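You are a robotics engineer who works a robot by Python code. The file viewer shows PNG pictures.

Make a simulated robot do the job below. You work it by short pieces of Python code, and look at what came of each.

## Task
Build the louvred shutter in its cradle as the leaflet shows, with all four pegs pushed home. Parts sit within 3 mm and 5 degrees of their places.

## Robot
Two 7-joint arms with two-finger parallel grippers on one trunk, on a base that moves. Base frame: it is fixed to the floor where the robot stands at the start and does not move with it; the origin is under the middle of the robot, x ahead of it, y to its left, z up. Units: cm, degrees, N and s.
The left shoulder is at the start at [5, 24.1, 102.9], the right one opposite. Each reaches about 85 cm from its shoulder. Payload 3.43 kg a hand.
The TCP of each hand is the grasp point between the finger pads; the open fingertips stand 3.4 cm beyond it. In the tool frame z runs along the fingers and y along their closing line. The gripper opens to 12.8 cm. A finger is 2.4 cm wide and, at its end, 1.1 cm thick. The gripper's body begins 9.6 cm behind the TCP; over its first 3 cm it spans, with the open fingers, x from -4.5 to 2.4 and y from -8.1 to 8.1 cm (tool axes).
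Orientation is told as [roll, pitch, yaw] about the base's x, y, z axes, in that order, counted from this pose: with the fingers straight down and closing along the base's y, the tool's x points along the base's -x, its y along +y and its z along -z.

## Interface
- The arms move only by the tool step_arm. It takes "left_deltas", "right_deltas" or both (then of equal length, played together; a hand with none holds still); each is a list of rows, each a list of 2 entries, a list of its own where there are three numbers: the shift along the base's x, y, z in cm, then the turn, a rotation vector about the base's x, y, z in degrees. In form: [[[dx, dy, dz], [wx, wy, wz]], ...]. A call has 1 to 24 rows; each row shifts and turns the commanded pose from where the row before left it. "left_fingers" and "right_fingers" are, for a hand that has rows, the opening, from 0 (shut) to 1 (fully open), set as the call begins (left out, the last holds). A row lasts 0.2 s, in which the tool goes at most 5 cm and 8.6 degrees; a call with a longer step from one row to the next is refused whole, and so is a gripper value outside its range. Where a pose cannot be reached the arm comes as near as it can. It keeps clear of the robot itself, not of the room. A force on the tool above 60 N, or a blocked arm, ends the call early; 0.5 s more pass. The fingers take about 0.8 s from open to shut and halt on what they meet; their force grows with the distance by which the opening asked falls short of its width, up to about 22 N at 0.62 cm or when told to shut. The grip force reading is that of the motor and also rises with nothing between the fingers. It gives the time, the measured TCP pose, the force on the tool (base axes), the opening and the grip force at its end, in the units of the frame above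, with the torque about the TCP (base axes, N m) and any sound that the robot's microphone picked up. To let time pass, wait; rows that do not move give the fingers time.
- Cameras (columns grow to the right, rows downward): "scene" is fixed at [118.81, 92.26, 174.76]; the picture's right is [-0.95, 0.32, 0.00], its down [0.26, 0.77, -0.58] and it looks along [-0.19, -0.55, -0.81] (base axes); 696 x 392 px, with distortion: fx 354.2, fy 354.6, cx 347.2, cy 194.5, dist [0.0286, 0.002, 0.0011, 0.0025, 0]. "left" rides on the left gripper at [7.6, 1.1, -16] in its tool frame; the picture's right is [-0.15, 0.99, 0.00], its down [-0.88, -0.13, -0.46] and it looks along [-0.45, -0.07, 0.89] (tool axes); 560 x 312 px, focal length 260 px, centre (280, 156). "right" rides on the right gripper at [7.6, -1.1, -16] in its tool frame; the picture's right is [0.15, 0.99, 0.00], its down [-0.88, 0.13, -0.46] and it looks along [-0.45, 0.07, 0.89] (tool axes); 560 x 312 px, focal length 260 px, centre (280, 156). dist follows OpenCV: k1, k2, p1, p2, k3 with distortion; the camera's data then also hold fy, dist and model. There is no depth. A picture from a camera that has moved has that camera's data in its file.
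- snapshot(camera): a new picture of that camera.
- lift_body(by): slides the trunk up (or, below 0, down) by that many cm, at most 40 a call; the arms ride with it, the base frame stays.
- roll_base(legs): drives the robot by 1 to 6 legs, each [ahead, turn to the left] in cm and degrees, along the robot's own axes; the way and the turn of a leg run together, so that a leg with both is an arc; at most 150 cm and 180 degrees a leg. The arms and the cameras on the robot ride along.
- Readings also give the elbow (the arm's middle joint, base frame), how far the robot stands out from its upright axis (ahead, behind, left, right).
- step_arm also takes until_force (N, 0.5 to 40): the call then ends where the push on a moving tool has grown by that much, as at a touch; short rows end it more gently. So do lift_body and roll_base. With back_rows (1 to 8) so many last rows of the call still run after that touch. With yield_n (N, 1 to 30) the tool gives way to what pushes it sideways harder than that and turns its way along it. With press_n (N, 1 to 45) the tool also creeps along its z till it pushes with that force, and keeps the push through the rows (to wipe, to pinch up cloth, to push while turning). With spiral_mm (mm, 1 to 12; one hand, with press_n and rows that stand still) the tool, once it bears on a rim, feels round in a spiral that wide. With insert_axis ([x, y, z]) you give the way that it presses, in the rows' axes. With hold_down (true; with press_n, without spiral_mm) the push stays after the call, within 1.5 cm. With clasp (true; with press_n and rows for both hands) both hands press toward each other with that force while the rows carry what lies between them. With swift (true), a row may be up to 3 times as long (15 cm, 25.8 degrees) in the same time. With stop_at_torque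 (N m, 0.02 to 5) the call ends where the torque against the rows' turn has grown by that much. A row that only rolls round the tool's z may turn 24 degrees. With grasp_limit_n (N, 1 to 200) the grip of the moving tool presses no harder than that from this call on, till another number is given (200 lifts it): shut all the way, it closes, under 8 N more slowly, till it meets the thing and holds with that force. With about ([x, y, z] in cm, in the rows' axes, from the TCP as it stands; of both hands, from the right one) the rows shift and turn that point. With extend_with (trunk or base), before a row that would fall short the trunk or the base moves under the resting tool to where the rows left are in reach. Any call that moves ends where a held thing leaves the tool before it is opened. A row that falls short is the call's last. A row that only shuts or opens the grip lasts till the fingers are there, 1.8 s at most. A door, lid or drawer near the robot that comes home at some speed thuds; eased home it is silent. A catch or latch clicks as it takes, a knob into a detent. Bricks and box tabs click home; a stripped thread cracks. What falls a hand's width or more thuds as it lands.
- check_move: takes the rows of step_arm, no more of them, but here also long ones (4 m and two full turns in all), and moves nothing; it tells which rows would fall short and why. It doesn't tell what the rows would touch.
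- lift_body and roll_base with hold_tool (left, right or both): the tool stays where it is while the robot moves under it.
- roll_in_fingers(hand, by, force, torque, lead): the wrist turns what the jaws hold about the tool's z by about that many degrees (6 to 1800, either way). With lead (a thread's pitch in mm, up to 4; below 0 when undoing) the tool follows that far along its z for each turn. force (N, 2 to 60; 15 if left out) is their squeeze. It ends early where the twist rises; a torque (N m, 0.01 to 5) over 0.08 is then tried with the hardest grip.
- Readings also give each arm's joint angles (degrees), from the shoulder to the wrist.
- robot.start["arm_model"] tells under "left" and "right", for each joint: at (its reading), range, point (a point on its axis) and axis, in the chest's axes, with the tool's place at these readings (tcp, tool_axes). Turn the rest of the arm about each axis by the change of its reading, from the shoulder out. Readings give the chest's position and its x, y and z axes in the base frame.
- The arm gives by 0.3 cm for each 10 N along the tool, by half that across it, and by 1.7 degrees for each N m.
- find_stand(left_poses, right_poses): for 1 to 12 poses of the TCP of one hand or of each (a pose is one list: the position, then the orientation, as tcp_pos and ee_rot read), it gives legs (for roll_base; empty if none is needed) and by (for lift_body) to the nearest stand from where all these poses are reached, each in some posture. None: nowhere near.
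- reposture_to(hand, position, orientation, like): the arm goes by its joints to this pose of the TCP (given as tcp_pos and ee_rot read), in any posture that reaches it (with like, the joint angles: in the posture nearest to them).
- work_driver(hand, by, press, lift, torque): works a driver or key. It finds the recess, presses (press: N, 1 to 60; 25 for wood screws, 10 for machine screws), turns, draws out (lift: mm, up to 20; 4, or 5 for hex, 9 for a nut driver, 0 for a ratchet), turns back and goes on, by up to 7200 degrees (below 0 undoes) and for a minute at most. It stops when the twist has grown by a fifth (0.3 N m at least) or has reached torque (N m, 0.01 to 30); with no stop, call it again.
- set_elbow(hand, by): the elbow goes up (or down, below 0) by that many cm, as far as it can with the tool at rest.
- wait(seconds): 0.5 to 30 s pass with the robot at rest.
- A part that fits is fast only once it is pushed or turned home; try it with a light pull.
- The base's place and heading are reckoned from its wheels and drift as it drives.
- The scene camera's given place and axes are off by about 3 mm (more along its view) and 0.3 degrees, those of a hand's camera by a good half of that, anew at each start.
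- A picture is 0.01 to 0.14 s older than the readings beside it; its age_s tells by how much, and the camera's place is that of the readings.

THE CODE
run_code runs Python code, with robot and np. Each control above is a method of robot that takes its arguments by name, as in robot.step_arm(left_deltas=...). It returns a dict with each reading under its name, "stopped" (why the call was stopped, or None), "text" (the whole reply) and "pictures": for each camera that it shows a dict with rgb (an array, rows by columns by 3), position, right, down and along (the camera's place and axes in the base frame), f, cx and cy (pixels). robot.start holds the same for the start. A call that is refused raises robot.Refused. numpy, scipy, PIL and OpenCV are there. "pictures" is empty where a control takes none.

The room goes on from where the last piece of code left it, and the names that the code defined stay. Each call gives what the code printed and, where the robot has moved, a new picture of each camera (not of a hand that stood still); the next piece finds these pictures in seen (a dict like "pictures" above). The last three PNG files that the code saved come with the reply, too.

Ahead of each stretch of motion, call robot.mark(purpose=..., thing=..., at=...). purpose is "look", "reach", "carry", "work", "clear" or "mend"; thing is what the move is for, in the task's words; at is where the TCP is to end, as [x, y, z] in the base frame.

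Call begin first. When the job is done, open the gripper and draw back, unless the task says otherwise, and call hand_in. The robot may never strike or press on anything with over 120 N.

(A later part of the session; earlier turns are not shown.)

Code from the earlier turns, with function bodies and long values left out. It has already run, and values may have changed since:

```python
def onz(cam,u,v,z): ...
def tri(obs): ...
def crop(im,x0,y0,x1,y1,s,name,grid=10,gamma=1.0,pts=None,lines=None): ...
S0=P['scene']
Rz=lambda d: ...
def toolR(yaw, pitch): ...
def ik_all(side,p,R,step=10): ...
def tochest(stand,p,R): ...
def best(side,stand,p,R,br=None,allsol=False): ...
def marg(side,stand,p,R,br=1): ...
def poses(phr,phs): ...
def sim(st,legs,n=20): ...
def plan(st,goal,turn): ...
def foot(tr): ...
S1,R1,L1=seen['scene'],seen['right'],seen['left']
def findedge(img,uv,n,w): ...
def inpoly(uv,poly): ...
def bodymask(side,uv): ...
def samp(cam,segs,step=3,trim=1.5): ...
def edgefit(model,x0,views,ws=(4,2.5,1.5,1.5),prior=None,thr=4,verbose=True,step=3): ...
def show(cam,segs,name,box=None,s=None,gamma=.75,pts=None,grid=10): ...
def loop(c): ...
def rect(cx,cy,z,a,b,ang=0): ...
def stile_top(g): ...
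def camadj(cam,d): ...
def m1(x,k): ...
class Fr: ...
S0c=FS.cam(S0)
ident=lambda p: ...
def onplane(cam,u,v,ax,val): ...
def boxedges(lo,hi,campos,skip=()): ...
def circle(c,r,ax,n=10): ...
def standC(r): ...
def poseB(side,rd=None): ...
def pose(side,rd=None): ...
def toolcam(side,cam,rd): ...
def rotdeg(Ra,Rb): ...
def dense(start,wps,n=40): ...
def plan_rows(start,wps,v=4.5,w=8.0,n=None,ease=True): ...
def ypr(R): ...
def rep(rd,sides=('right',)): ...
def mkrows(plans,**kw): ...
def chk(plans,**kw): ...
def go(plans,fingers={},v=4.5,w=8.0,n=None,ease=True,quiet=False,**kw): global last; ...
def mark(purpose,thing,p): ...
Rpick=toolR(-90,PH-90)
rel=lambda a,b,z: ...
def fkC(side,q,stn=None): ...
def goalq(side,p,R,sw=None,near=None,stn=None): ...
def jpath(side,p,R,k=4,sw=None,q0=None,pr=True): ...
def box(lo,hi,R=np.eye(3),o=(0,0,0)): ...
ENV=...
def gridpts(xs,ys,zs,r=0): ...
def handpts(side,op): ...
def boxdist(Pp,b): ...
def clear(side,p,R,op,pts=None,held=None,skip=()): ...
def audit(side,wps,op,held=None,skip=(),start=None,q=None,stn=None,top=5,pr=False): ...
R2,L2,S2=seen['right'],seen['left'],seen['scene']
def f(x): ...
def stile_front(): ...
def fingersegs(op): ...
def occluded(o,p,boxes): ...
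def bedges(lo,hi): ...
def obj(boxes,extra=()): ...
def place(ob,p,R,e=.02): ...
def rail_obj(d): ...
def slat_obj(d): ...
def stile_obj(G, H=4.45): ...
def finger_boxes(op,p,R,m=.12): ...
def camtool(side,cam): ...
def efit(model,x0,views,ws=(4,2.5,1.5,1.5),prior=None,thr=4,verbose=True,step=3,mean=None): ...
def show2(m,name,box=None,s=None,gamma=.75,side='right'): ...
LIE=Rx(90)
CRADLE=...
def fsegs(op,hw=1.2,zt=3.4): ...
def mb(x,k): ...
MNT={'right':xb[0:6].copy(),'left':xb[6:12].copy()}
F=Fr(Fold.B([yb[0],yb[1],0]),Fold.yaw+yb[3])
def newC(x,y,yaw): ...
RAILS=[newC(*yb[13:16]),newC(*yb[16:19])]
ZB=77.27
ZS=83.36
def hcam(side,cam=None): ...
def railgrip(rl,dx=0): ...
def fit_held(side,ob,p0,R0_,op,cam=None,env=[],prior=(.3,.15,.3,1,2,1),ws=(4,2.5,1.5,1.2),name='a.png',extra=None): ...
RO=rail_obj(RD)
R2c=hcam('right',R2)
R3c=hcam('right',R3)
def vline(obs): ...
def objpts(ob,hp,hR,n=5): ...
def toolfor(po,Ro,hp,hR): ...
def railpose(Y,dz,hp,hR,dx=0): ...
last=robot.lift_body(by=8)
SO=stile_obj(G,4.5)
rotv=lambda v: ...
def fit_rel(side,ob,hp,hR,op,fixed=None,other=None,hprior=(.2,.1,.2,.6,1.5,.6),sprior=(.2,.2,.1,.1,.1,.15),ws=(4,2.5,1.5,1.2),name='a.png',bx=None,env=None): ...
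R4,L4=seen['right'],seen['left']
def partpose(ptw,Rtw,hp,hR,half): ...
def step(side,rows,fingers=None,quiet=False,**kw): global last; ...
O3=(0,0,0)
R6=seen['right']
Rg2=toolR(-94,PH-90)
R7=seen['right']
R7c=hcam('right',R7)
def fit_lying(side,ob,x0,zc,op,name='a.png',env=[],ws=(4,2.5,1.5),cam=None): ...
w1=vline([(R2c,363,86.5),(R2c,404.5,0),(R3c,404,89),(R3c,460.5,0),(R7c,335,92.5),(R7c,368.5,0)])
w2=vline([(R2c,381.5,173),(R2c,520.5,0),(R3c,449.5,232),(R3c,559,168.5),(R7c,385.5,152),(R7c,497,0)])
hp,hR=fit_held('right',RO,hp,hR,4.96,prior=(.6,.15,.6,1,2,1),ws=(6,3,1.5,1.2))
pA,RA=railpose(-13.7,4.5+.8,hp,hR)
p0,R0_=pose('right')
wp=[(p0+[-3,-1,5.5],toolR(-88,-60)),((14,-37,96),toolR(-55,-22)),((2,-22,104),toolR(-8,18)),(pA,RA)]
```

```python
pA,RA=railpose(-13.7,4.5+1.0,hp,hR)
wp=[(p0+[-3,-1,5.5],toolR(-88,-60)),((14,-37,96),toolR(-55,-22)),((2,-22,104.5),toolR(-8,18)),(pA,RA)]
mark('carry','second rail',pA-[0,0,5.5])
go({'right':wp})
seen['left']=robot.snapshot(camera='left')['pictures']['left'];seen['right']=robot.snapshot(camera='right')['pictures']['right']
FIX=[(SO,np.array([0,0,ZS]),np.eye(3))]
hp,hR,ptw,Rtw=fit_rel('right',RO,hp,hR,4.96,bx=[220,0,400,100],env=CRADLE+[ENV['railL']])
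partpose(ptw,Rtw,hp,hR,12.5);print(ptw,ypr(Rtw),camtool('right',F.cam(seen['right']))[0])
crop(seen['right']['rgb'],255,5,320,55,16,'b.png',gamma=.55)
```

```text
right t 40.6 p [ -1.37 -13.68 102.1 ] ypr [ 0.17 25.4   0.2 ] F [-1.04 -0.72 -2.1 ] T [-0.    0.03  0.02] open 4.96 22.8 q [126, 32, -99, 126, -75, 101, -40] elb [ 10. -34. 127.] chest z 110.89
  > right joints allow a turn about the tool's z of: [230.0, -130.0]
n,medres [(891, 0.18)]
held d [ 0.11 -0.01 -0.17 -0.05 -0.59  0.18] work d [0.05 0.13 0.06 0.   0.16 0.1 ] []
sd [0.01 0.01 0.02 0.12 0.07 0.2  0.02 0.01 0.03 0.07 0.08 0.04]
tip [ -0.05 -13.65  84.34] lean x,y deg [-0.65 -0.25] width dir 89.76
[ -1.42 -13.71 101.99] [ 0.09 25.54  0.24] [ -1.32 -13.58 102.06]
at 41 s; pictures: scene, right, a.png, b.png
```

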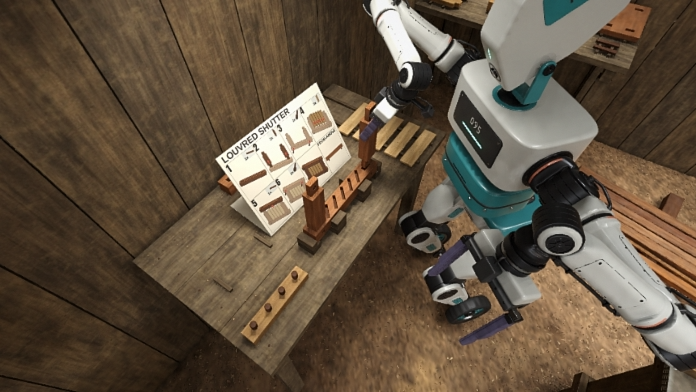

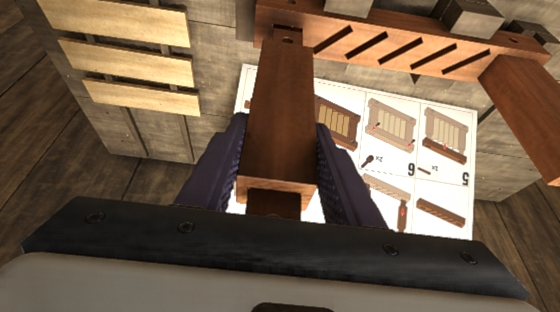

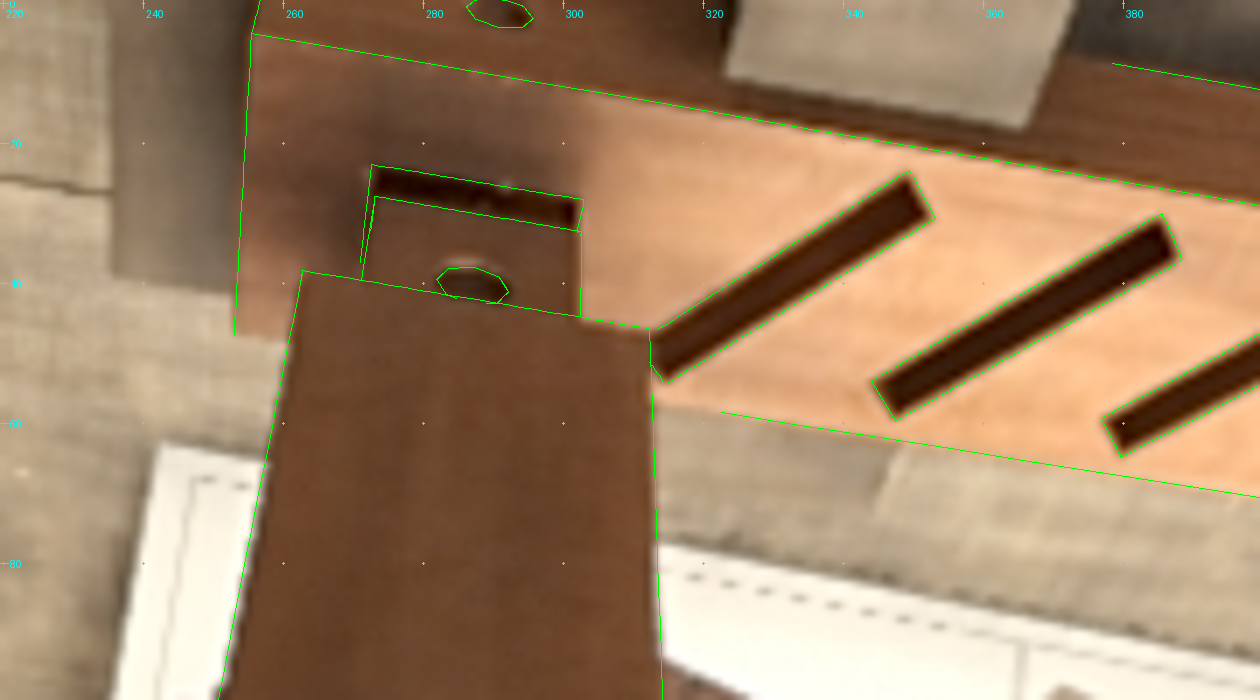

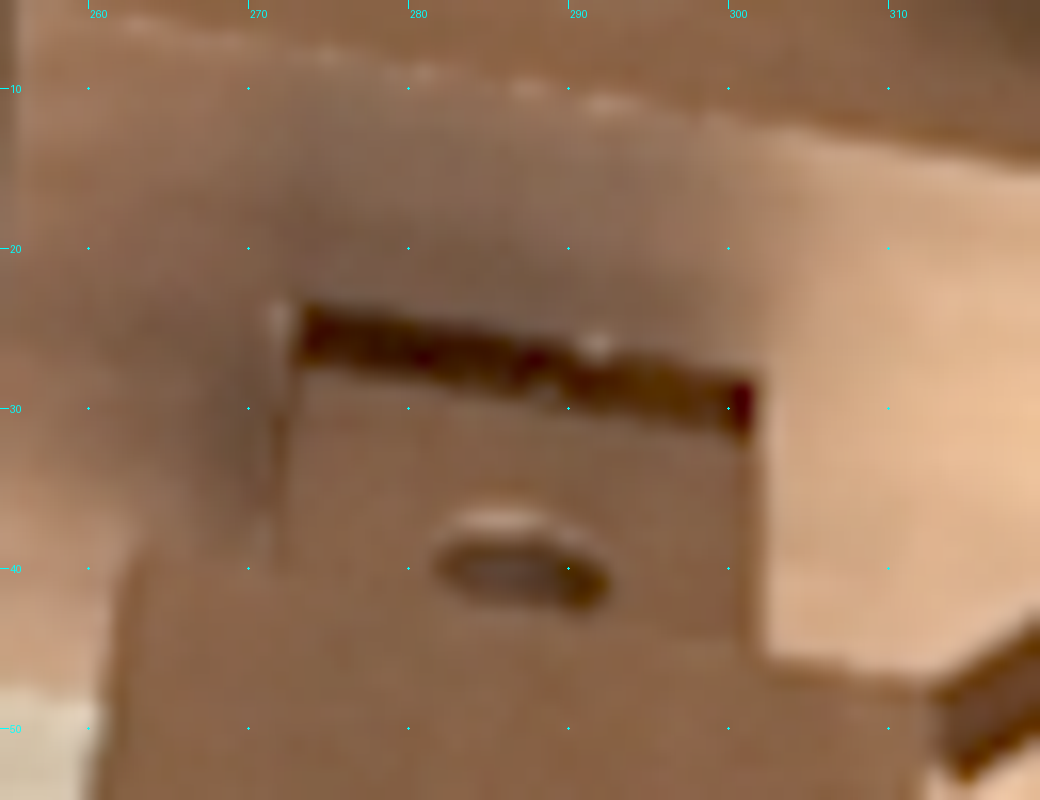

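```python
pT,RT=railpose(-13.7,4.5+.3,hp,hR)
step('right',[(pT-ptw,rotdeg(Rtw,RT))])
seen['right']=robot.snapshot(camera='right')['pictures']['right']
hp,hR,ptw,Rtw=fit_rel('right',RO,hp,hR,4.96,bx=[220,0,400,100],env=CRADLE+[ENV['railL']],name=None)
c,R=partpose(ptw,Rtw,hp,hR,12.5)
crop(seen['right']['rgb'],255,5,320,55,16,'b.png',gamma=.55)
```

```text
right t 41.1 p [ -1.17 -13.61 101.45] ypr [ 0.17 24.8  -0.  ] F [ 0.34 -0.38 -1.7 ] T [0.   0.   0.03] open 4.96 22.0 q [125, 33, -99, 126, -76, 101, -41] elb [ 10. -34. 126.] chest z 110.89
  > right joints allow a turn about the tool's z of: [230.0, -130.0]
n,medres [(906, 0.2)]
held d [-0.01 -0.    0.    0.03 -0.04  0.02] work d [0.05 0.14 0.13 0.01 0.16 0.14] []
sd [0.01 0.01 0.02 0.11 0.07 0.19 0.02 0.01 0.03 0.07 0.08 0.04]
tip [  0.02 -13.69  83.63] lean x,y deg [-0.04  0.05] width dir 89.71
at 41 s; pictures: scene, right, b.png
```

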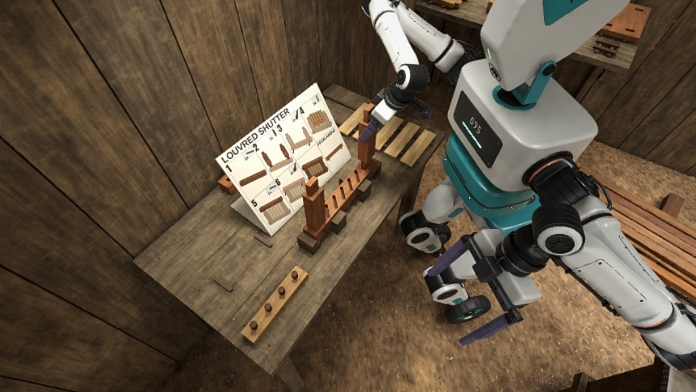

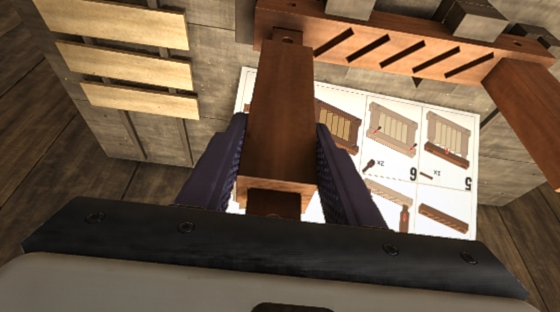

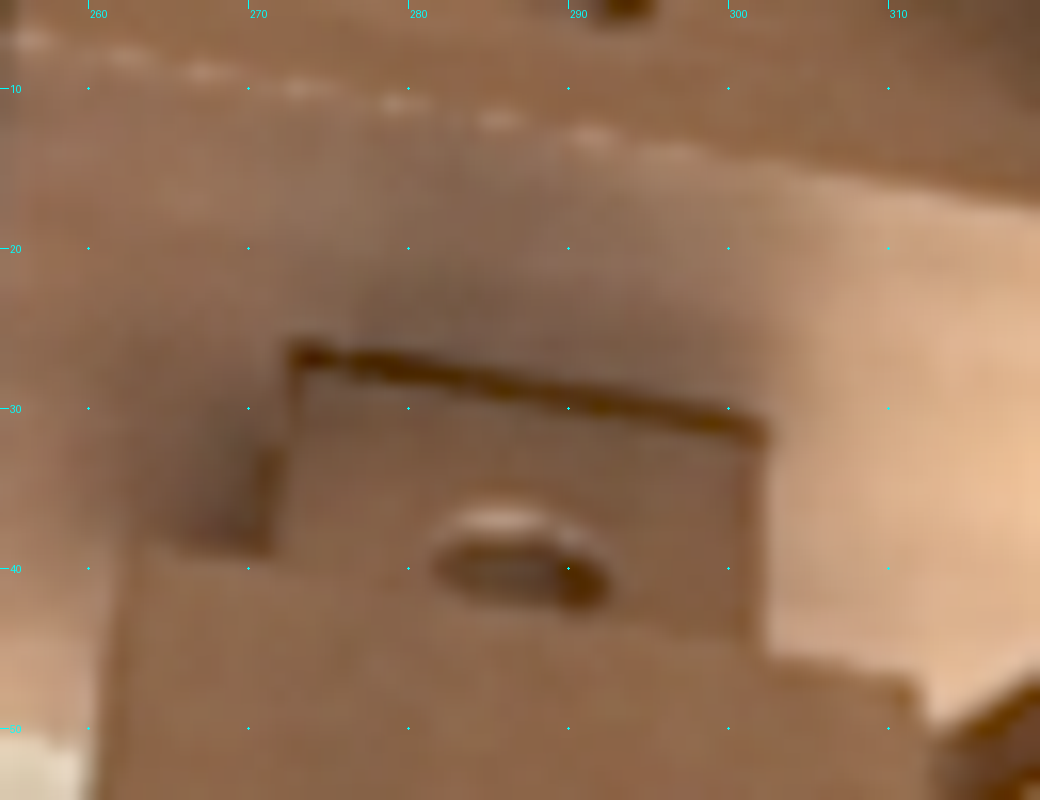

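```python
step('right',[((-.02,-.01,-.4),(0,0,.2)),((0,0,-.6),O3)]+[((0,0,-1.1),O3)]*4,until_force=8)
seen['right']=robot.snapshot(camera='right')['pictures']['right']
hp2,hR2,ptw,Rtw=fit_rel('right',RO,hp,hR,4.96,bx=[220,0,400,100],env=CRADLE+[ENV['railL']])
c,R=partpose(ptw,Rtw,hp2,hR2,8)
```

```text
STOPPED: stopped in row 6 (right hand): the force on the tool changed by as much as was asked; the commanded pose now lies on the row's line, as far along as the tool got
right t 44.0 p [ -1.26 -13.63  96.72] ypr [ 0.77 25.   -0.1 ] F [ 0.16 -0.12 -0.1 ] T [ 0.02 -0.12 -0.01] open 4.96 22.1 q [121, 32, -104, 130, -83, 97, -37] elb [ 11. -33. 124.] chest z 110.78
  > right joints allow a turn about the tool's z of: [210.0, -130.0]
  > stopped in row 6 (right hand): the force on the tool changed by as much as was asked; the commanded pose now lies on the row's line, as far along as the tool got
n,medres [(922, 0.18)]
held d [-0.01  0.01 -0.02 -0.03 -0.13 -0.01] work d [0.04 0.   0.19 0.02 0.17 0.1 ] []
sd [0.01 0.01 0.02 0.12 0.09 0.2  0.01 0.01 0.02 0.07 0.07 0.04]
tip [  0.01 -13.69  83.43] lean x,y deg [-0.51 -0.03] width dir 90.25
at 44 s; pictures: scene, right, a.png
```

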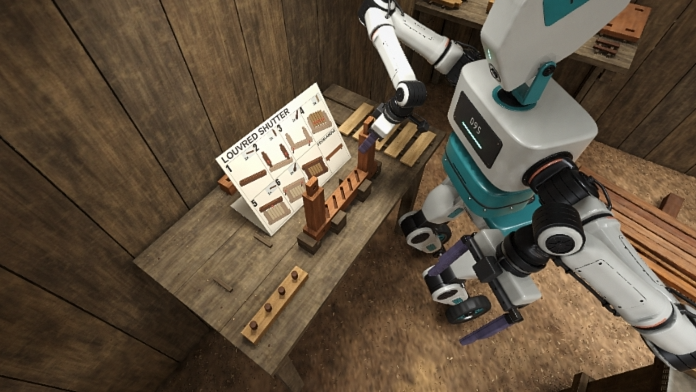

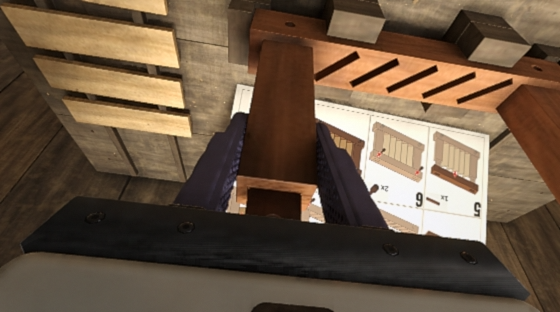

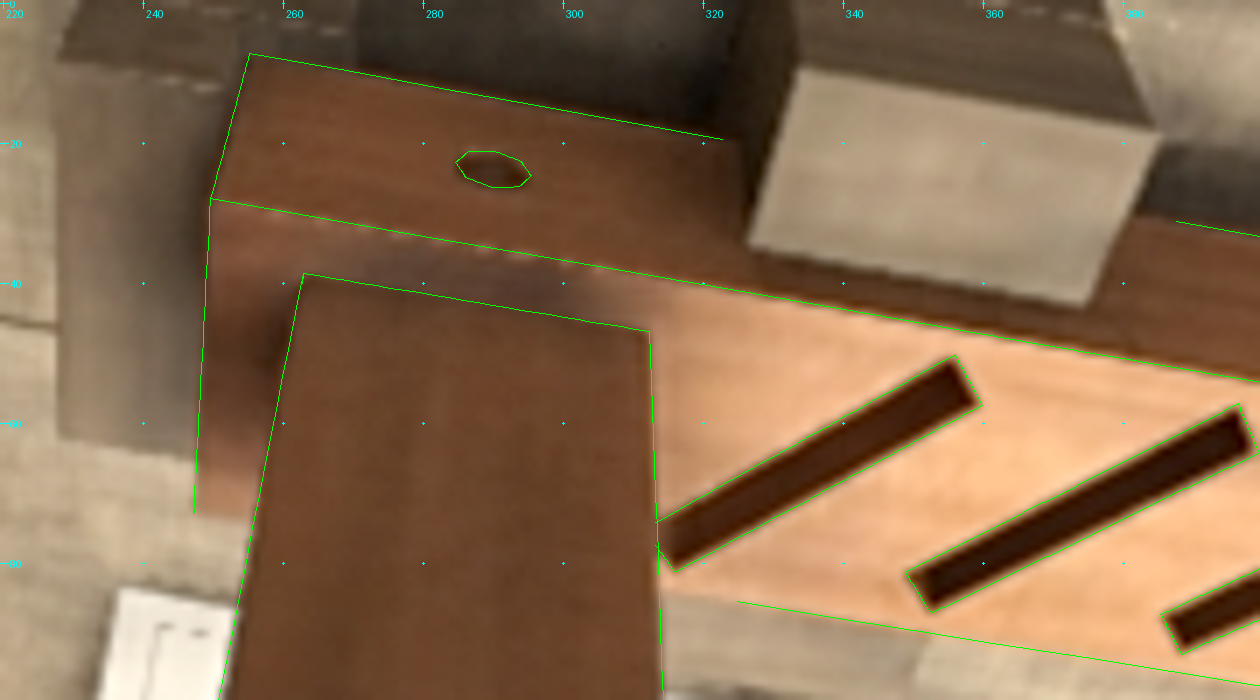

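```python
R8=seen['right']
crop(R6['rgb'],395,0,560,85,8,'a.png',gamma=.7)
crop(L2['rgb'],175,160,265,220,13,'b.png',gamma=.7)
crop(L1['rgb'],240,155,320,220,13,'c.png',gamma=.7)
```

```text
at 44 s; pictures: a.png, b.png, c.png
```

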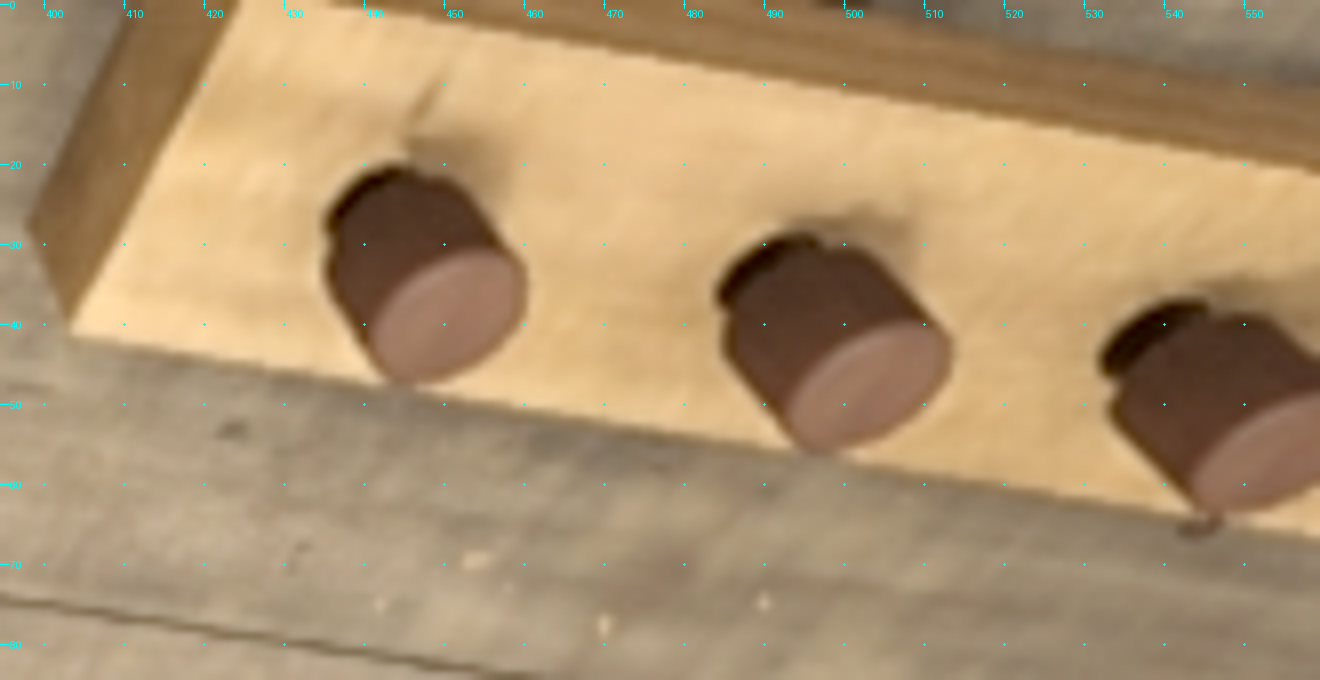

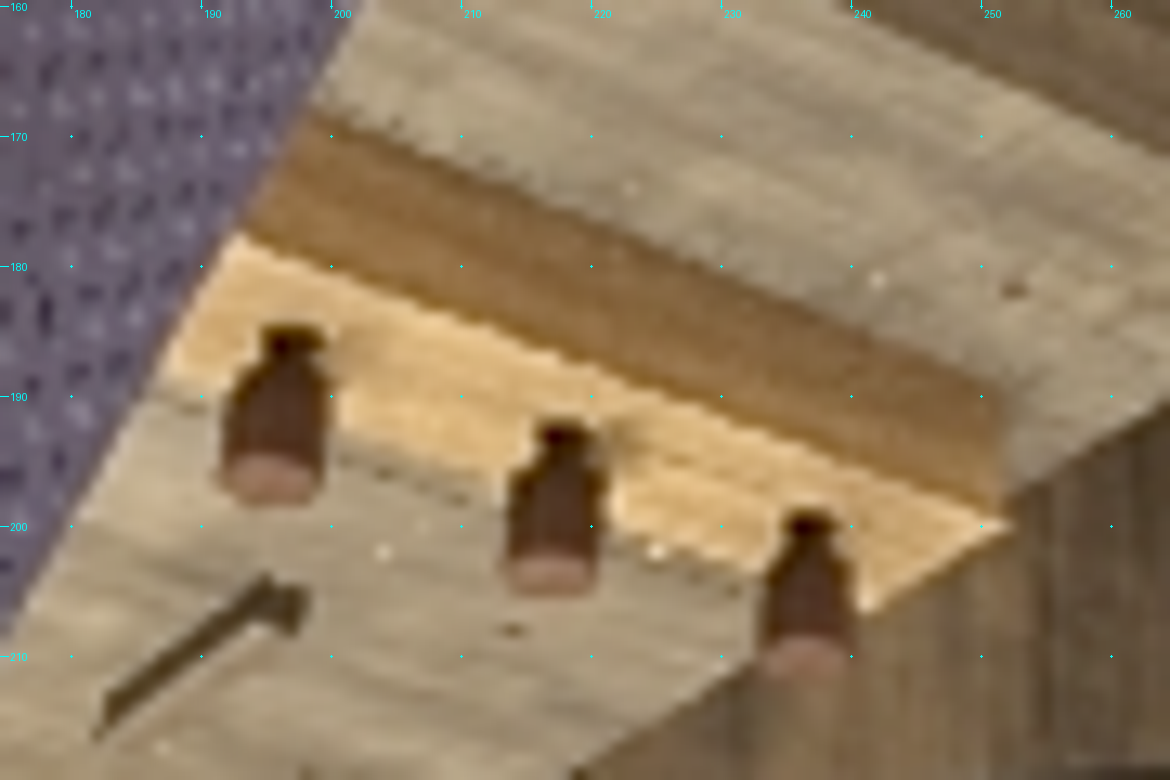

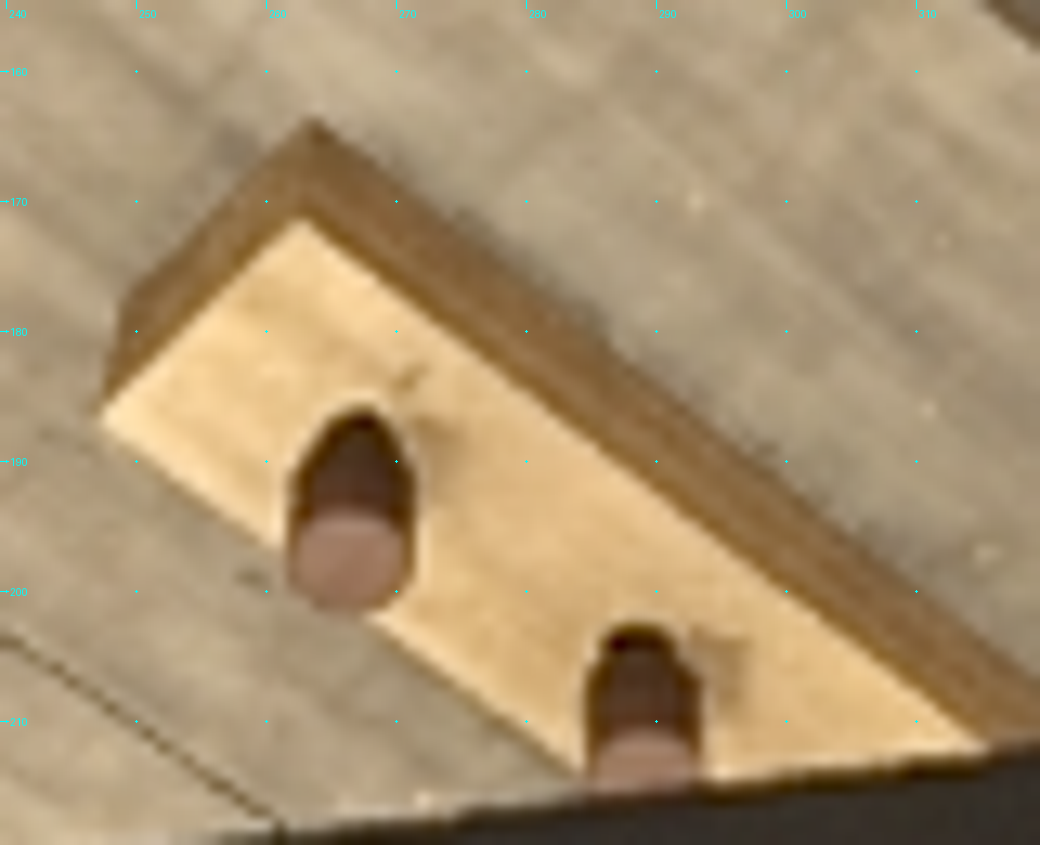

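```python
R6c=hcam('right',R6);L1c=hcam('left',L1);L2c=hcam('left',L2)
p1=tri([(R6c,450.5,39),(L1c,266.3,197.7)]);p2=tri([(R6c,503,47.7),(L1c,289,214.5),(L2c,195.5,196.3)]);print(p1,p2)
zt=p2[0][2];print([onz(L2c,*uv,zt) for uv in[(216.7,203.5),(236.3,210)]],[onz(S0c,*uv,zt) for uv in[(294,273.3),(281,289),(267.3,306),(252.7,324)]])
cb=tri([(R6c,403,41.3),(L1c,247.3,186.3)]);print('block corner',cb,onz(L1c,262.7,171.5,cb[0][2]),onz(L2c,252,200,cb[0][2]),tri([(R6c,398,28),(L1c,248.7,177.8)]))
print('head dia',np.linalg.norm(onz(L1c,261.5,197.7,zt)-onz(L1c,271.2,197.5,zt)))
def cyl(c,r,n=16): return loop(np.array(c)+r*np.stack([np.cos(np.arange(n)*2*np.pi/n),np.sin(np.arange(n)*2*np.pi/n),np.zeros(n)],1))
sg=[]
for p in(p1[0],p2[0]):
    sg+=cyl(p,.9)+cyl(p-[0,0,2],.9)+cyl([p[0],p[1],cb[0][2]],.6)
show(R6c,sg,'a.png',box=[425,10,525,65],s=12);show(L2c,sg,'b.png',box=[185,175,210,205],s=25)
for stn in [(-58,-5,0,111),(-58,-5,0,103),(-62,-15,-20,103),(-62,-15,-20,111),(-58,-15,0,103),(-60,-22,-20,103)]:
  for al in (0,20):
    Ps=[((-4.5,29,84),toolR(0,-al)),((-4.5,35,90),toolR(0,-al)),((-13,13.7,81.1),toolR(0,90-al)),((-6,13.7,81.1),toolR(0,90-al)),((-13,-13.7,81.1),toolR(0,90-al)),((-6,-13.7,81.1),toolR(0,90-al))]
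    print(stn,al,[round(marg('left',stn,p,R)) for p,R in Ps],best('left',stn,*Ps[4],1))
```

```text
(array([-4.12, 29.46, 82.07]), [0.07, 0.07]) (array([-4.  , 35.12, 81.85]), [0.08, 0.08, 0.02])
[array([-3.94, 40.56, 81.85]), array([-3.91, 46.1 , 81.85])] [array([-4.08, 29.49, 81.85]), array([-4.02, 34.96, 81.85]), array([-4.04, 40.49, 81.85]), array([-4.04, 46.  , 81.85])]
block corner (array([-1.56, 26.78, 78.49]), [0.13, 0.13]) [-6.04 26.71 78.49] [-5.29 49.84 78.49] (array([-1.89, 26.53, 76.15]), [0.12, 0.12])
head dia 1.7045145667800543
(-58, -5, 0, 111) 0 [21, 12, 25, 34, 21, 20] ('sw40 m21', [30, -2, -91, 86, 120, 90, -87], [-38.0, 16.0, 84.0])
(-58, -5, 0, 111) 20 [6, -1, 12, 10, 20, 18] ('sw40 m20', [34, -2, -85, 97, 144, 95, -99], [-36.0, 16.0, 85.0])
(-58, -5, 0, 103) 0 [21, 10, 11, 21, 21, 22] ('sw40 m21', [34, -2, -87, 99, 123, 94, -100], [-36.0, 16.0, 77.0])
(-58, -5, 0, 103) 20 [6, -1, 1, -1, 17, 16] ('sw30 m16', [31, -6, -75, 106, 140, 98, -116], [-37.0, 14.0, 77.0])
(-62, -15, -20, 103) 0 [4, -1, 8, 16, 19, 27] ('sw40 m19', [18, 30, -67, 125, 118, 94, -101], [-36.0, 16.0, 77.0])
(-62, -15, -20, 103) 20 [-1, 3, -1, 7, 10, 19] ('sw40 m10', [23, 28, -60, 134, 144, 104, -113], [-33.0, 14.0, 77.0])
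(-62, -15, -20, 111) 0 [4, -1, 22, 30, 33, 40] ('sw40 m24', [14, 30, -70, 111, 113, 90, -88], [-37.0, 16.0, 84.0])
(-62, -15, -20, 111) 20 [-1, 9, 9, 17, 21, 29] ('sw40 m20', [17, 30, -64, 123, 139, 95, -101], [-36.0, 16.0, 85.0])
(-58, -15, 0, 103) 0 [5, -1, 10, 20, 28, 37] ('sw40 m26', [29, 16, -82, 116, 121, 89, -102], [-38.0, 16.0, 77.0])
(-58, -15, 0, 103) 20 [1, -1, 1, -1, 20, 21] ('sw30 m19', [25, 10, -68, 124, 142, 95, -121], [-39.0, 13.0, 75.0])
(-60, -22, -20, 103) 0 [-1, 8, 12, 19, 10, 17] ('sw60 m9', [26, 47, -83, 134, 121, 104, -90], [-30.0, 16.0, 83.0])
(-60, -22, -20, 103) 20 [5, -1, 2, 10, -1, 8] None
at 44 s; pictures: a.png, b.png
```

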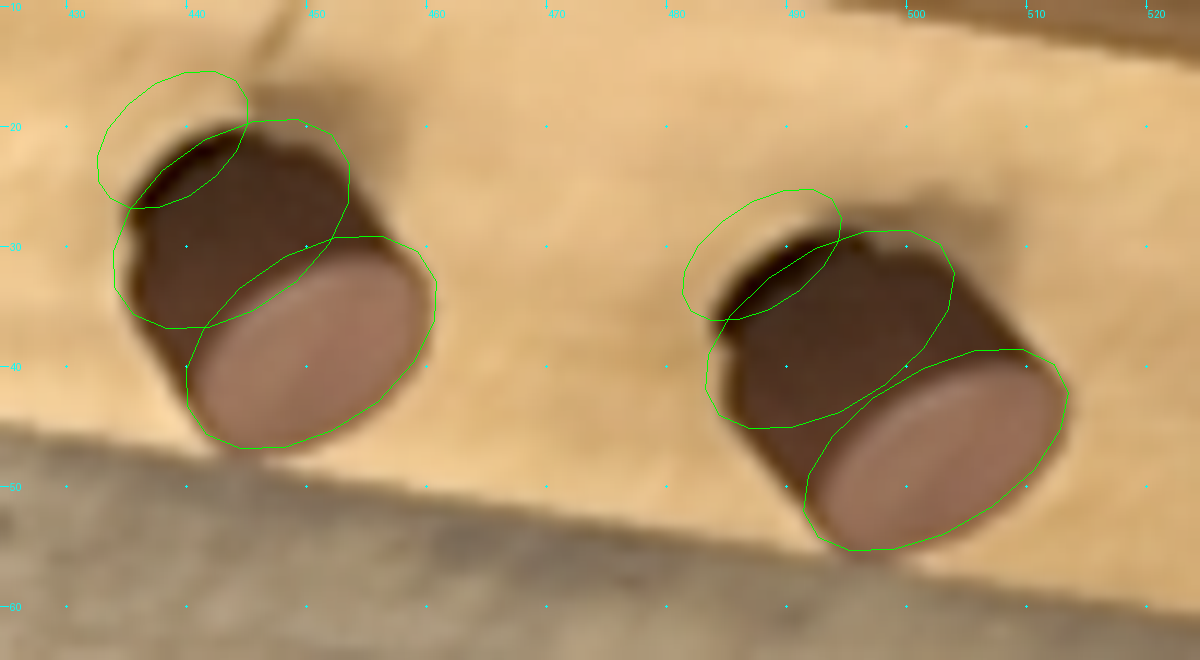

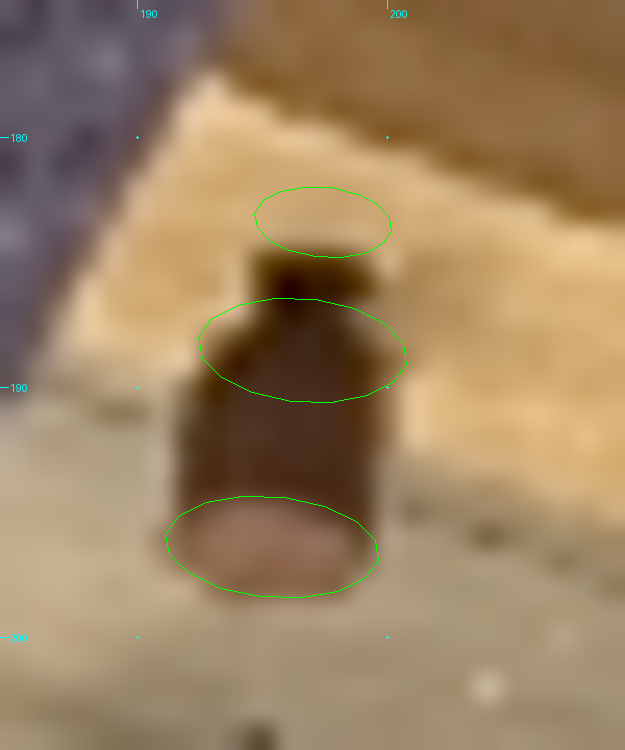

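```python
def emul(stn,side,wps,start=None,sub=22):
    """dry run as if the robot stood at stn"""
    cur=standC(last);M=Rz(cur[2]-stn[2]);tf=lambda p,R:(np.array([cur[0],cur[1],cur[3]])+M@(np.array(p,float)-[stn[0],stn[1],stn[3]]),M@R)
    w=[pose(side)]+[tf(*x) for x in wps];rows=[]
    for (a,Ra),(b,Rb) in zip(w[:-1],w[1:]): rows.append([(F.R@(b-a)).round(3).tolist(),(F.R@rotdeg(Ra,Rb)).round(3).tolist()])
    try: return robot.check_move(**{side+'_deltas':rows})['text']
    except robot.Refused as e: return str(e)
V_=toolR(0,0);H_=toolR(0,90)
seq=[((-4,29.5,90),V_),((-4,29.5,83.7),V_),((-4,29.5,89),V_),((-12,20,85),toolR(0,55)),((-11.5,13.7,81.1),H_),((-6,13.7,81.1),H_),((-11,13.7,82),H_),((-12,25,88),toolR(0,40)),((-4,35,89),V_),((-4,35,83.7),V_),((-4,35,89),V_),((-14,20,87),toolR(0,40)),((-15,0,84),toolR(0,80)),((-11.5,-13.7,81.1),H_),((-6,-13.7,81.1),H_)]
for stn in [(-58,-5,0,111),(-60,-5,-10,111),(-62,-8,-20,111),(-63,-10,-30,111),(-63,-10,-40,111),(-66,-8,-35,111),(-60,-12,-20,111)]:
    print(stn,[round(marg('left',stn,*seq[i])) for i in(0,1,4,5,8,9,13,14)],emul(stn,'left',seq))
for h in (20,30,40,50):
  for X,Y in((-37,-31),(-37,-24),(-42,-30),(-42,-24),(-46,-28)):
    s_=(X,Y,h,111)
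    print(s_,[round(marg('right',s_,p,R)) for p,R in [((-9,-45,79.5),Rpick),((-9,-50,83),Rpick),((19,-45,79.5),Rpick),((19,-50,83),Rpick),((-1,7.4,100),toolR(45,25)),((-1,7.4,104),toolR(45,25)),((-1,-9.4,100),toolR(45,25))]])
```

```text
(-58, -5, 0, 111) [19, 19, 27, 34, 11, 11, 21, 20] left hand would fall short: row 4, 5, 6, 7, 8, 14, 15 (row 4: joint 5 at its end (1 is at the shoulder); short by 1.0 cm and 4.0 degrees; another posture of the arm reaches the last pose; with extend_with the robot looks for a place from which the rows are in reach)
(-60, -5, -10, 111) [20, 20, 24, 31, 12, 12, 27, 28] left hand would fall short: row 4, 5, 6, 7, 8, 13, 14 (row 4: joint 5 at its end (1 is at the shoulder); short by 1.3 cm and 5.0 degrees; another posture of the arm reaches the last pose; with extend_with the robot looks for a place from which the rows are in reach)
(-62, -8, -20, 111) [15, 15, 22, 28, 5, 5, 35, 37] left hand would fall short: row 4, 5, 6, 7, 8, 12, 13, 14, 15 (row 4: joint 3, 4, 5 at its end (1 is at the shoulder); short by 0.8 cm and 3.0 degrees; another posture of the arm reaches the last pose; with extend_with the robot looks for a place from which the rows are in reach)
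(-63, -10, -30, 111) [9, 9, 21, 26, -1, -1, 36, 39] left hand would fall short: row 5, 6, 7, 8, 12, 13, 14, 15 (row 5: joint 2, 4, 5 at its end (1 is at the shoulder); short by 7.4 cm and 35.0 degrees; another posture of the arm reaches the last pose; with extend_with the robot looks for a place from which the rows are in reach)
(-63, -10, -40, 111) [3, 3, 15, 22, -1, -1, 30, 34] left hand would fall short: row 4, 5, 6, 7, 8, 12, 13, 14, 15 (row 4: joint 2, 4, 5 at its end (1 is at the shoulder); short by 1.6 cm and 7.0 degrees; another posture of the arm reaches the last pose; with extend_with the robot looks for a place from which the rows are in reach)
(-66, -8, -35, 111) [9, 9, 22, 27, -1, -1, 37, 41] left hand would fall short: row 5, 6, 7, 8, 13, 14, 15 (row 5: joint 2, 4, 5 at its end (1 is at the shoulder); short by 7.5 cm and 35.0 degrees; another posture of the arm reaches the last pose; with extend_with the robot looks for a place from which the rows are in reach)
(-60, -12, -20, 111) [10, 10, 21, 26, -1, -1, 37, 39] left hand would fall short: row 5, 6, 7, 8, 12, 13, 14, 15 (row 5: joint 2, 4, 5 at its end (1 is at the shoulder); short by 6.9 cm and 32.0 degrees; another posture of the arm reaches the last pose; with extend_with the robot looks for a place from which the rows are in reach)
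(-37, -31, 20, 111) [15, 16, 57, 51, -1, -1, 30]
(-37, -24, 20, 111) [19, 12, 47, 39, 13, 13, 25]
(-42, -30, 20, 111) [22, 24, 50, 43, 2, 1, 35]
(-42, -24, 20, 111) [27, 17, 40, 32, 16, 15, 31]
(-46, -28, 20, 111) [30, 32, 36, 30, 7, 6, 40]
(-37, -31, 30, 111) [15, 13, 54, 45, 13, 12, 30]
(-37, -24, 30, 111) [11, 9, 40, 40, 25, 25, 17]
(-42, -30, 30, 111) [19, 18, 51, 43, 17, 16, 33]
(-42, -24, 30, 111) [17, 10, 42, 33, 29, 28, 22]
(-46, -28, 30, 111) [26, 20, 42, 34, 22, 21, 34]
(-37, -31, 40, 111) [11, 8, 33, 37, 26, 25, 22]
(-37, -24, 40, 111) [10, 4, 29, 33, 35, 35, 9]
(-42, -30, 40, 111) [17, 11, 37, 40, 31, 30, 24]
(-42, -24, 40, 111) [10, 8, 31, 31, 38, 39, 13]
(-46, -28, 40, 111) [18, 12, 42, 32, 36, 36, 25]
(-37, -31, 50, 111) [4, 5, 26, 20, 36, 36, 13]
(-37, -24, 50, 111) [3, -1, 18, 14, 34, 37, 1]
(-42, -30, 50, 111) [10, 8, 26, 24, 37, 35, 15]
(-42, -24, 50, 111) [10, 3, 22, 14, 37, 34, 5]
(-46, -28, 50, 111) [12, 7, 26, 20, 39, 36, 16]
at 44 s; pictures: scene
```

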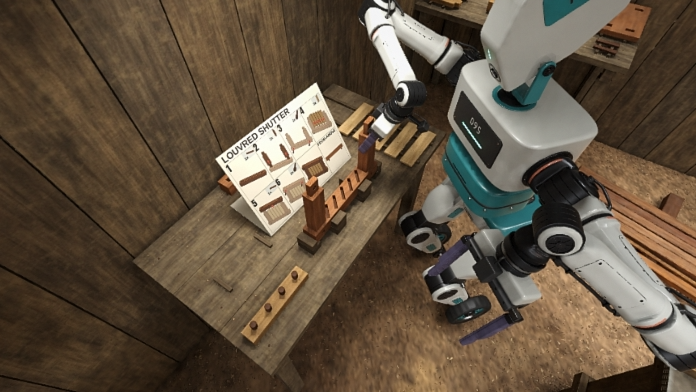

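```python
def sols(side,stn,p,R,br): return [s for s in ik_all(side,*tochest(stn,p,R)) if -20<=s[0]<=140 and np.sign(s[1][5])==br and abs(s[1][1])<125]
def swr(side,stn,p,R,br,m=12):
    S=[s for s in sols(side,stn,p,R,br) if s[3]>m]
    if not S: return '-'
    b=max(S,key=lambda s:s[3]);return '%d..%d %s'%(S[0][0],S[-1][0],b[1].round(0).astype(int).tolist())
for stn in [(-60,-5,-10,111),(-60,-12,-15,111),(-58,-20,-15,111),(-62,-16,-30,111),(-64,-10,-30,111)]:
    print(stn)
    for i in(0,8,4,5,13,14): print('   ',seq[i][0],swr('left',stn,*seq[i],-1))
```

```text
(-60, -5, -10, 111)
    (-4, 29.5, 90) 80..110 [110, 63, -113, 83, 99, -86, 28]
    (-4, 35, 89) 80..120 [110, 67, -115, 78, 99, -85, 19]
    (-11.5, 13.7, 81.1) -10..100 [-30, 2, -4, 120, -90, -15, 90]
    (-6, 13.7, 81.1) -10..110 [-19, 9, -7, 113, -75, -20, 80]
    (-11.5, -13.7, 81.1) -10..60 [22, 4, -75, 89, -67, -84, 89]
    (-6, -13.7, 81.1) 0..80 [37, 6, -84, 83, -53, -87, 97]
(-60, -12, -15, 111)
    (-4, 29.5, 90) 80..130 [-34, 116, 15, 81, 115, -73, 13]
    (-4, 35, 89) 80..140 [-35, 113, 13, 73, 116, -74, 4]
    (-11.5, 13.7, 81.1) 10..130 [-36, 0, 14, 122, -132, -4, 141]
    (-6, 13.7, 81.1) 0..130 [-26, 6, 13, 116, -70, -6, 81]
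    (-11.5, -13.7, 81.1) -20..50 [6, 16, -59, 104, -76, -76, 86]
    (-6, -13.7, 81.1) -10..70 [14, 17, -59, 99, -69, -73, 88]
(-58, -20, -15, 111)
    (-4, 29.5, 90) 80..140 [-24, 112, 2, 74, 116, -75, 1]
    (-4, 35, 89) 70..140 [-30, 109, 6, 63, 117, -76, -9]
    (-11.5, 13.7, 81.1) 30..140 [-21, 81, -50, 119, -71, -82, 139]
    (-6, 13.7, 81.1) 10..140 [-36, 19, 18, 114, -107, -10, 133]
    (-11.5, -13.7, 81.1) -20..60 [-23, 7, -29, 116, -93, -44, 87]
    (-6, -13.7, 81.1) -20..80 [-10, 14, -33, 111, -80, -51, 85]
(-62, -16, -30, 111)
    (-4, 29.5, 90) 80..140 [34, 108, -50, 79, 107, -80, 5]
    (-4, 35, 89) 70..140 [24, 109, -50, 68, 116, -75, -8]
    (-11.5, 13.7, 81.1) 70..70 [-53, 9, 26, 121, -115, -20, 143]
    (-6, 13.7, 81.1) 30..140 [-40, 8, 31, 116, -113, -10, 138]
    (-11.5, -13.7, 81.1) -20..50 [-22, 11, -25, 116, -88, -57, 87]
    (-6, -13.7, 81.1) -10..70 [-14, 12, -21, 112, -81, -54, 85]
(-64, -10, -30, 111)
    (-4, 29.5, 90) 80..140 [18, 106, -32, 82, 107, -79, 14]
    (-4, 35, 89) 80..140 [12, 109, -37, 74, 116, -74, 2]
    (-11.5, 13.7, 81.1) 30..140 [-43, 1, 22, 123, -106, -14, 123]
    (-6, 13.7, 81.1) 20..140 [-35, 11, 20, 117, -83, -18, 104]
    (-11.5, -13.7, 81.1) -20..50 [-1, 19, -44, 108, -76, -77, 86]
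    (-6, -13.7, 81.1) -10..70 [6, 22, -43, 103, -69, -74, 88]
at 44 s; pictures: none, as the robot has not moved
```

```python
S8=seen['scene']
crop(S0['rgb'],540,300,696,392,8,'a.png',gamma=.55)
crop(L4['rgb'],280,0,560,220,5,'b.png',gamma=.7)
for z in(0,40,60,75,90): print(z,[onz(S0c,*uv,z)[:2].round(0).tolist() for uv in[(677,321),(668,328),(656,347),(654,365),(582,373),(590,378)]])
```

```text
0 [[-137.0, -77.0], [-135.0, -71.0], [-131.0, -58.0], [-132.0, -49.0], [-107.0, -28.0], [-110.0, -28.0]]
40 [[-115.0, -47.0], [-113.0, -42.0], [-110.0, -32.0], [-110.0, -26.0], [-91.0, -9.0], [-94.0, -9.0]]
60 [[-104.0, -32.0], [-102.0, -28.0], [-100.0, -20.0], [-100.0, -14.0], [-84.0, 0.0], [-86.0, 0.0]]
75 [[-95.0, -20.0], [-93.0, -17.0], [-92.0, -10.0], [-92.0, -5.0], [-78.0, 7.0], [-80.0, 7.0]]
90 [[-87.0, -9.0], [-85.0, -6.0], [-84.0, -0.0], [-84.0, 4.0], [-72.0, 14.0], [-73.0, 14.0]]
at 44 s; pictures: a.png, b.png
```

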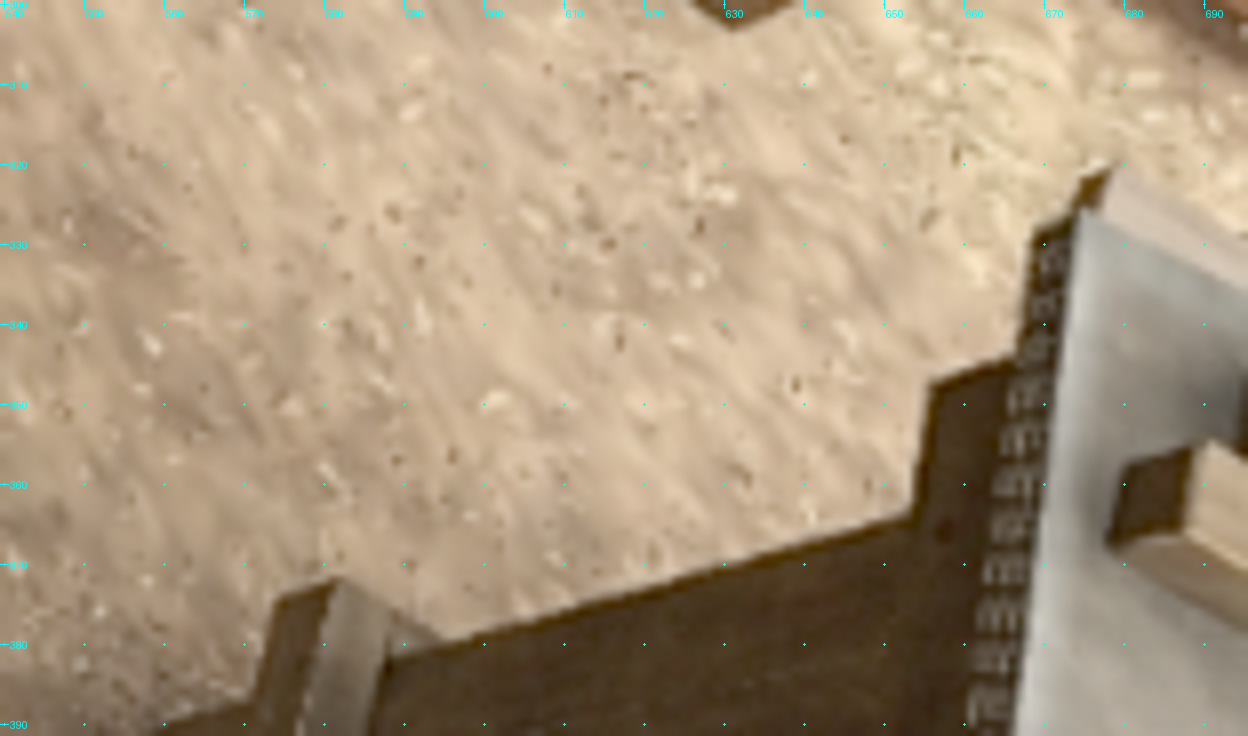

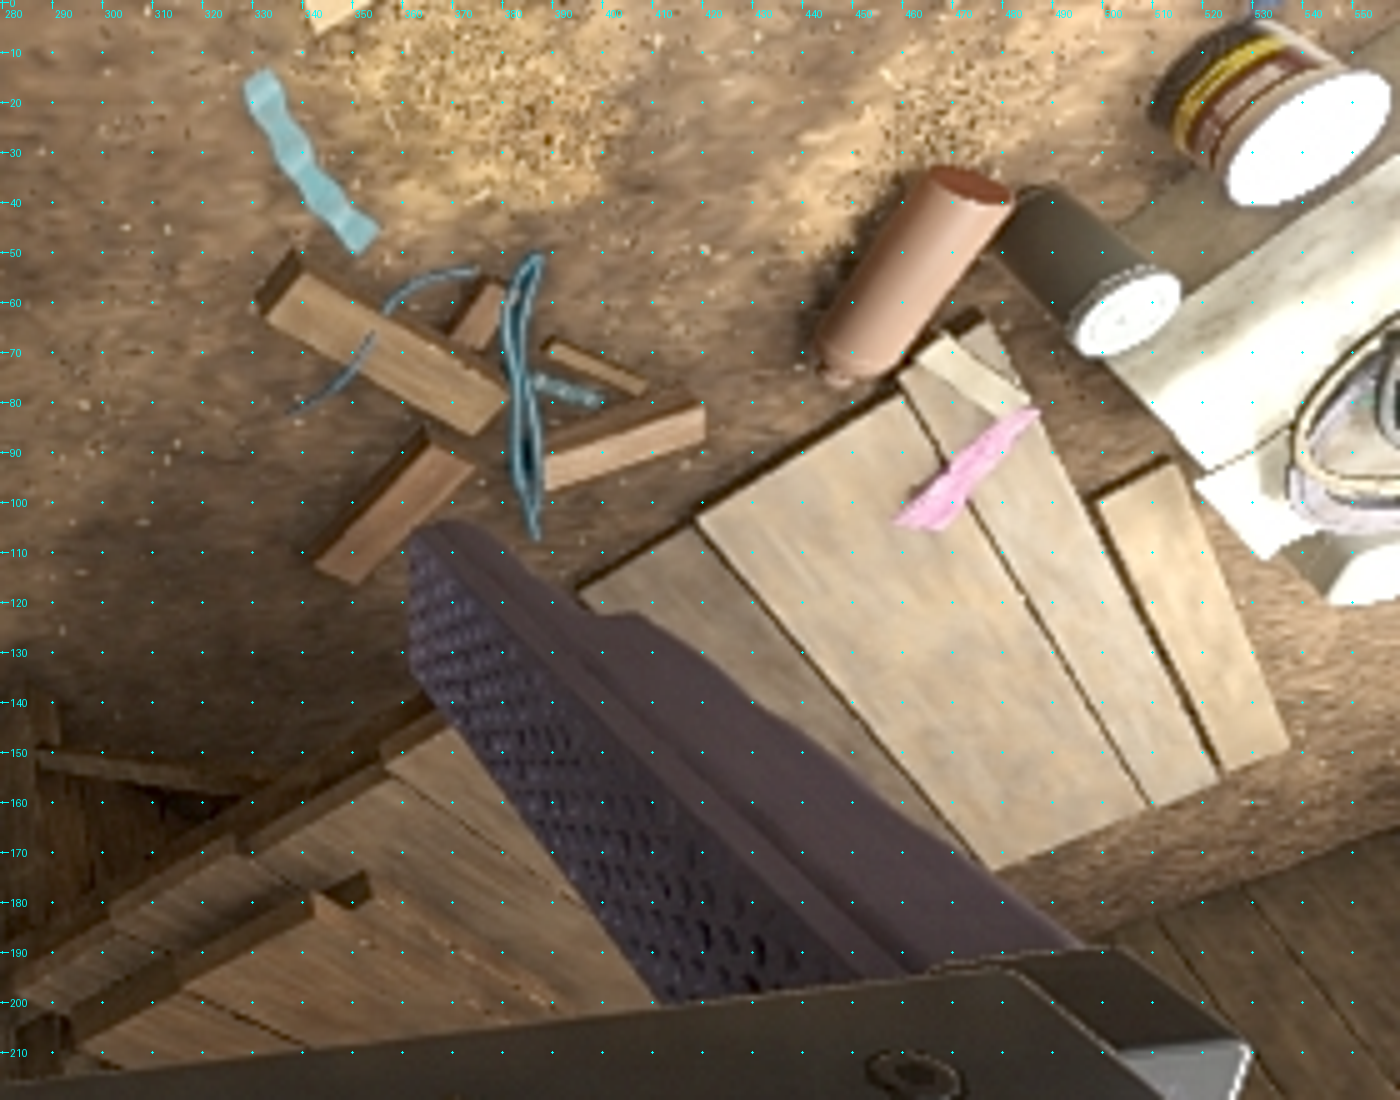

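```python
ENV['railR']=box((-1.75,-16.2,83.3),(1.75,-11.2,99.4));ENV['tenR']=box((-.75,-15.4,99),(.75,-12,103.9))
ENV['pegs']=box((-6.3,26.7,76),(-1.6,49,79));ENV['stile2']=box((33.8,-20,77.2),(38.9,16,81.8))
st=standC(last);hd=st[2]
rel=lambda a,b,z:np.r_[np.array(st[:2])+Rz(hd)[:2,:2]@[a,b],z]
p0,R0_=pose('right')
wp=[(p0+[-5,0,3.5],toolR(0,20)),((-4,-27,99),toolR(0,10)),(rel(27,-42,95),toolR(-10,0))]
print(wp[-1][0]);audit('right',wp,8,top=5)
rows=mkrows({'right':wp})['right'];t=robot.check_move(right_deltas=rows)['text'];print(t)
print(swr('left',st,rel(42,42,112),toolR(hd+10,30),-1))
if 'every row' in t:
    mark('clear','second rail',wp[-1][0])
    step('right',[(O3,O3)],fingers=.62,quiet=True)
    go({'right':wp})
```

```text
[ 12.51 -36.1   95.  ]
rows 11 margins [14, 15, 16, 9, 2, -1, -1, -1, -1, 5, 11, 14] q end [ 99. 101. -81. 130. -79. 105. -89.]
[(('tip', 'railR'), (1.4, 0)), (('fing', 'railR'), (1.4, 0)), (('fing', 'tenR'), (2.2, 0)), (('tip', 'tenR'), (2.6, 0)), (('body', 'tenR'), (3.5, 0))]
right hand would fall short: row 5, 6, 7 (row 5: joint 4 at its end (1 is at the shoulder); short by 2.4 cm and 1.0 degrees; another posture of the arm reaches the last pose; with extend_with the robot looks for a place from which the rows are in reach)
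70..100 [7, 110, 23, 113, 102, -85, 39]
at 44 s; pictures: scene
```

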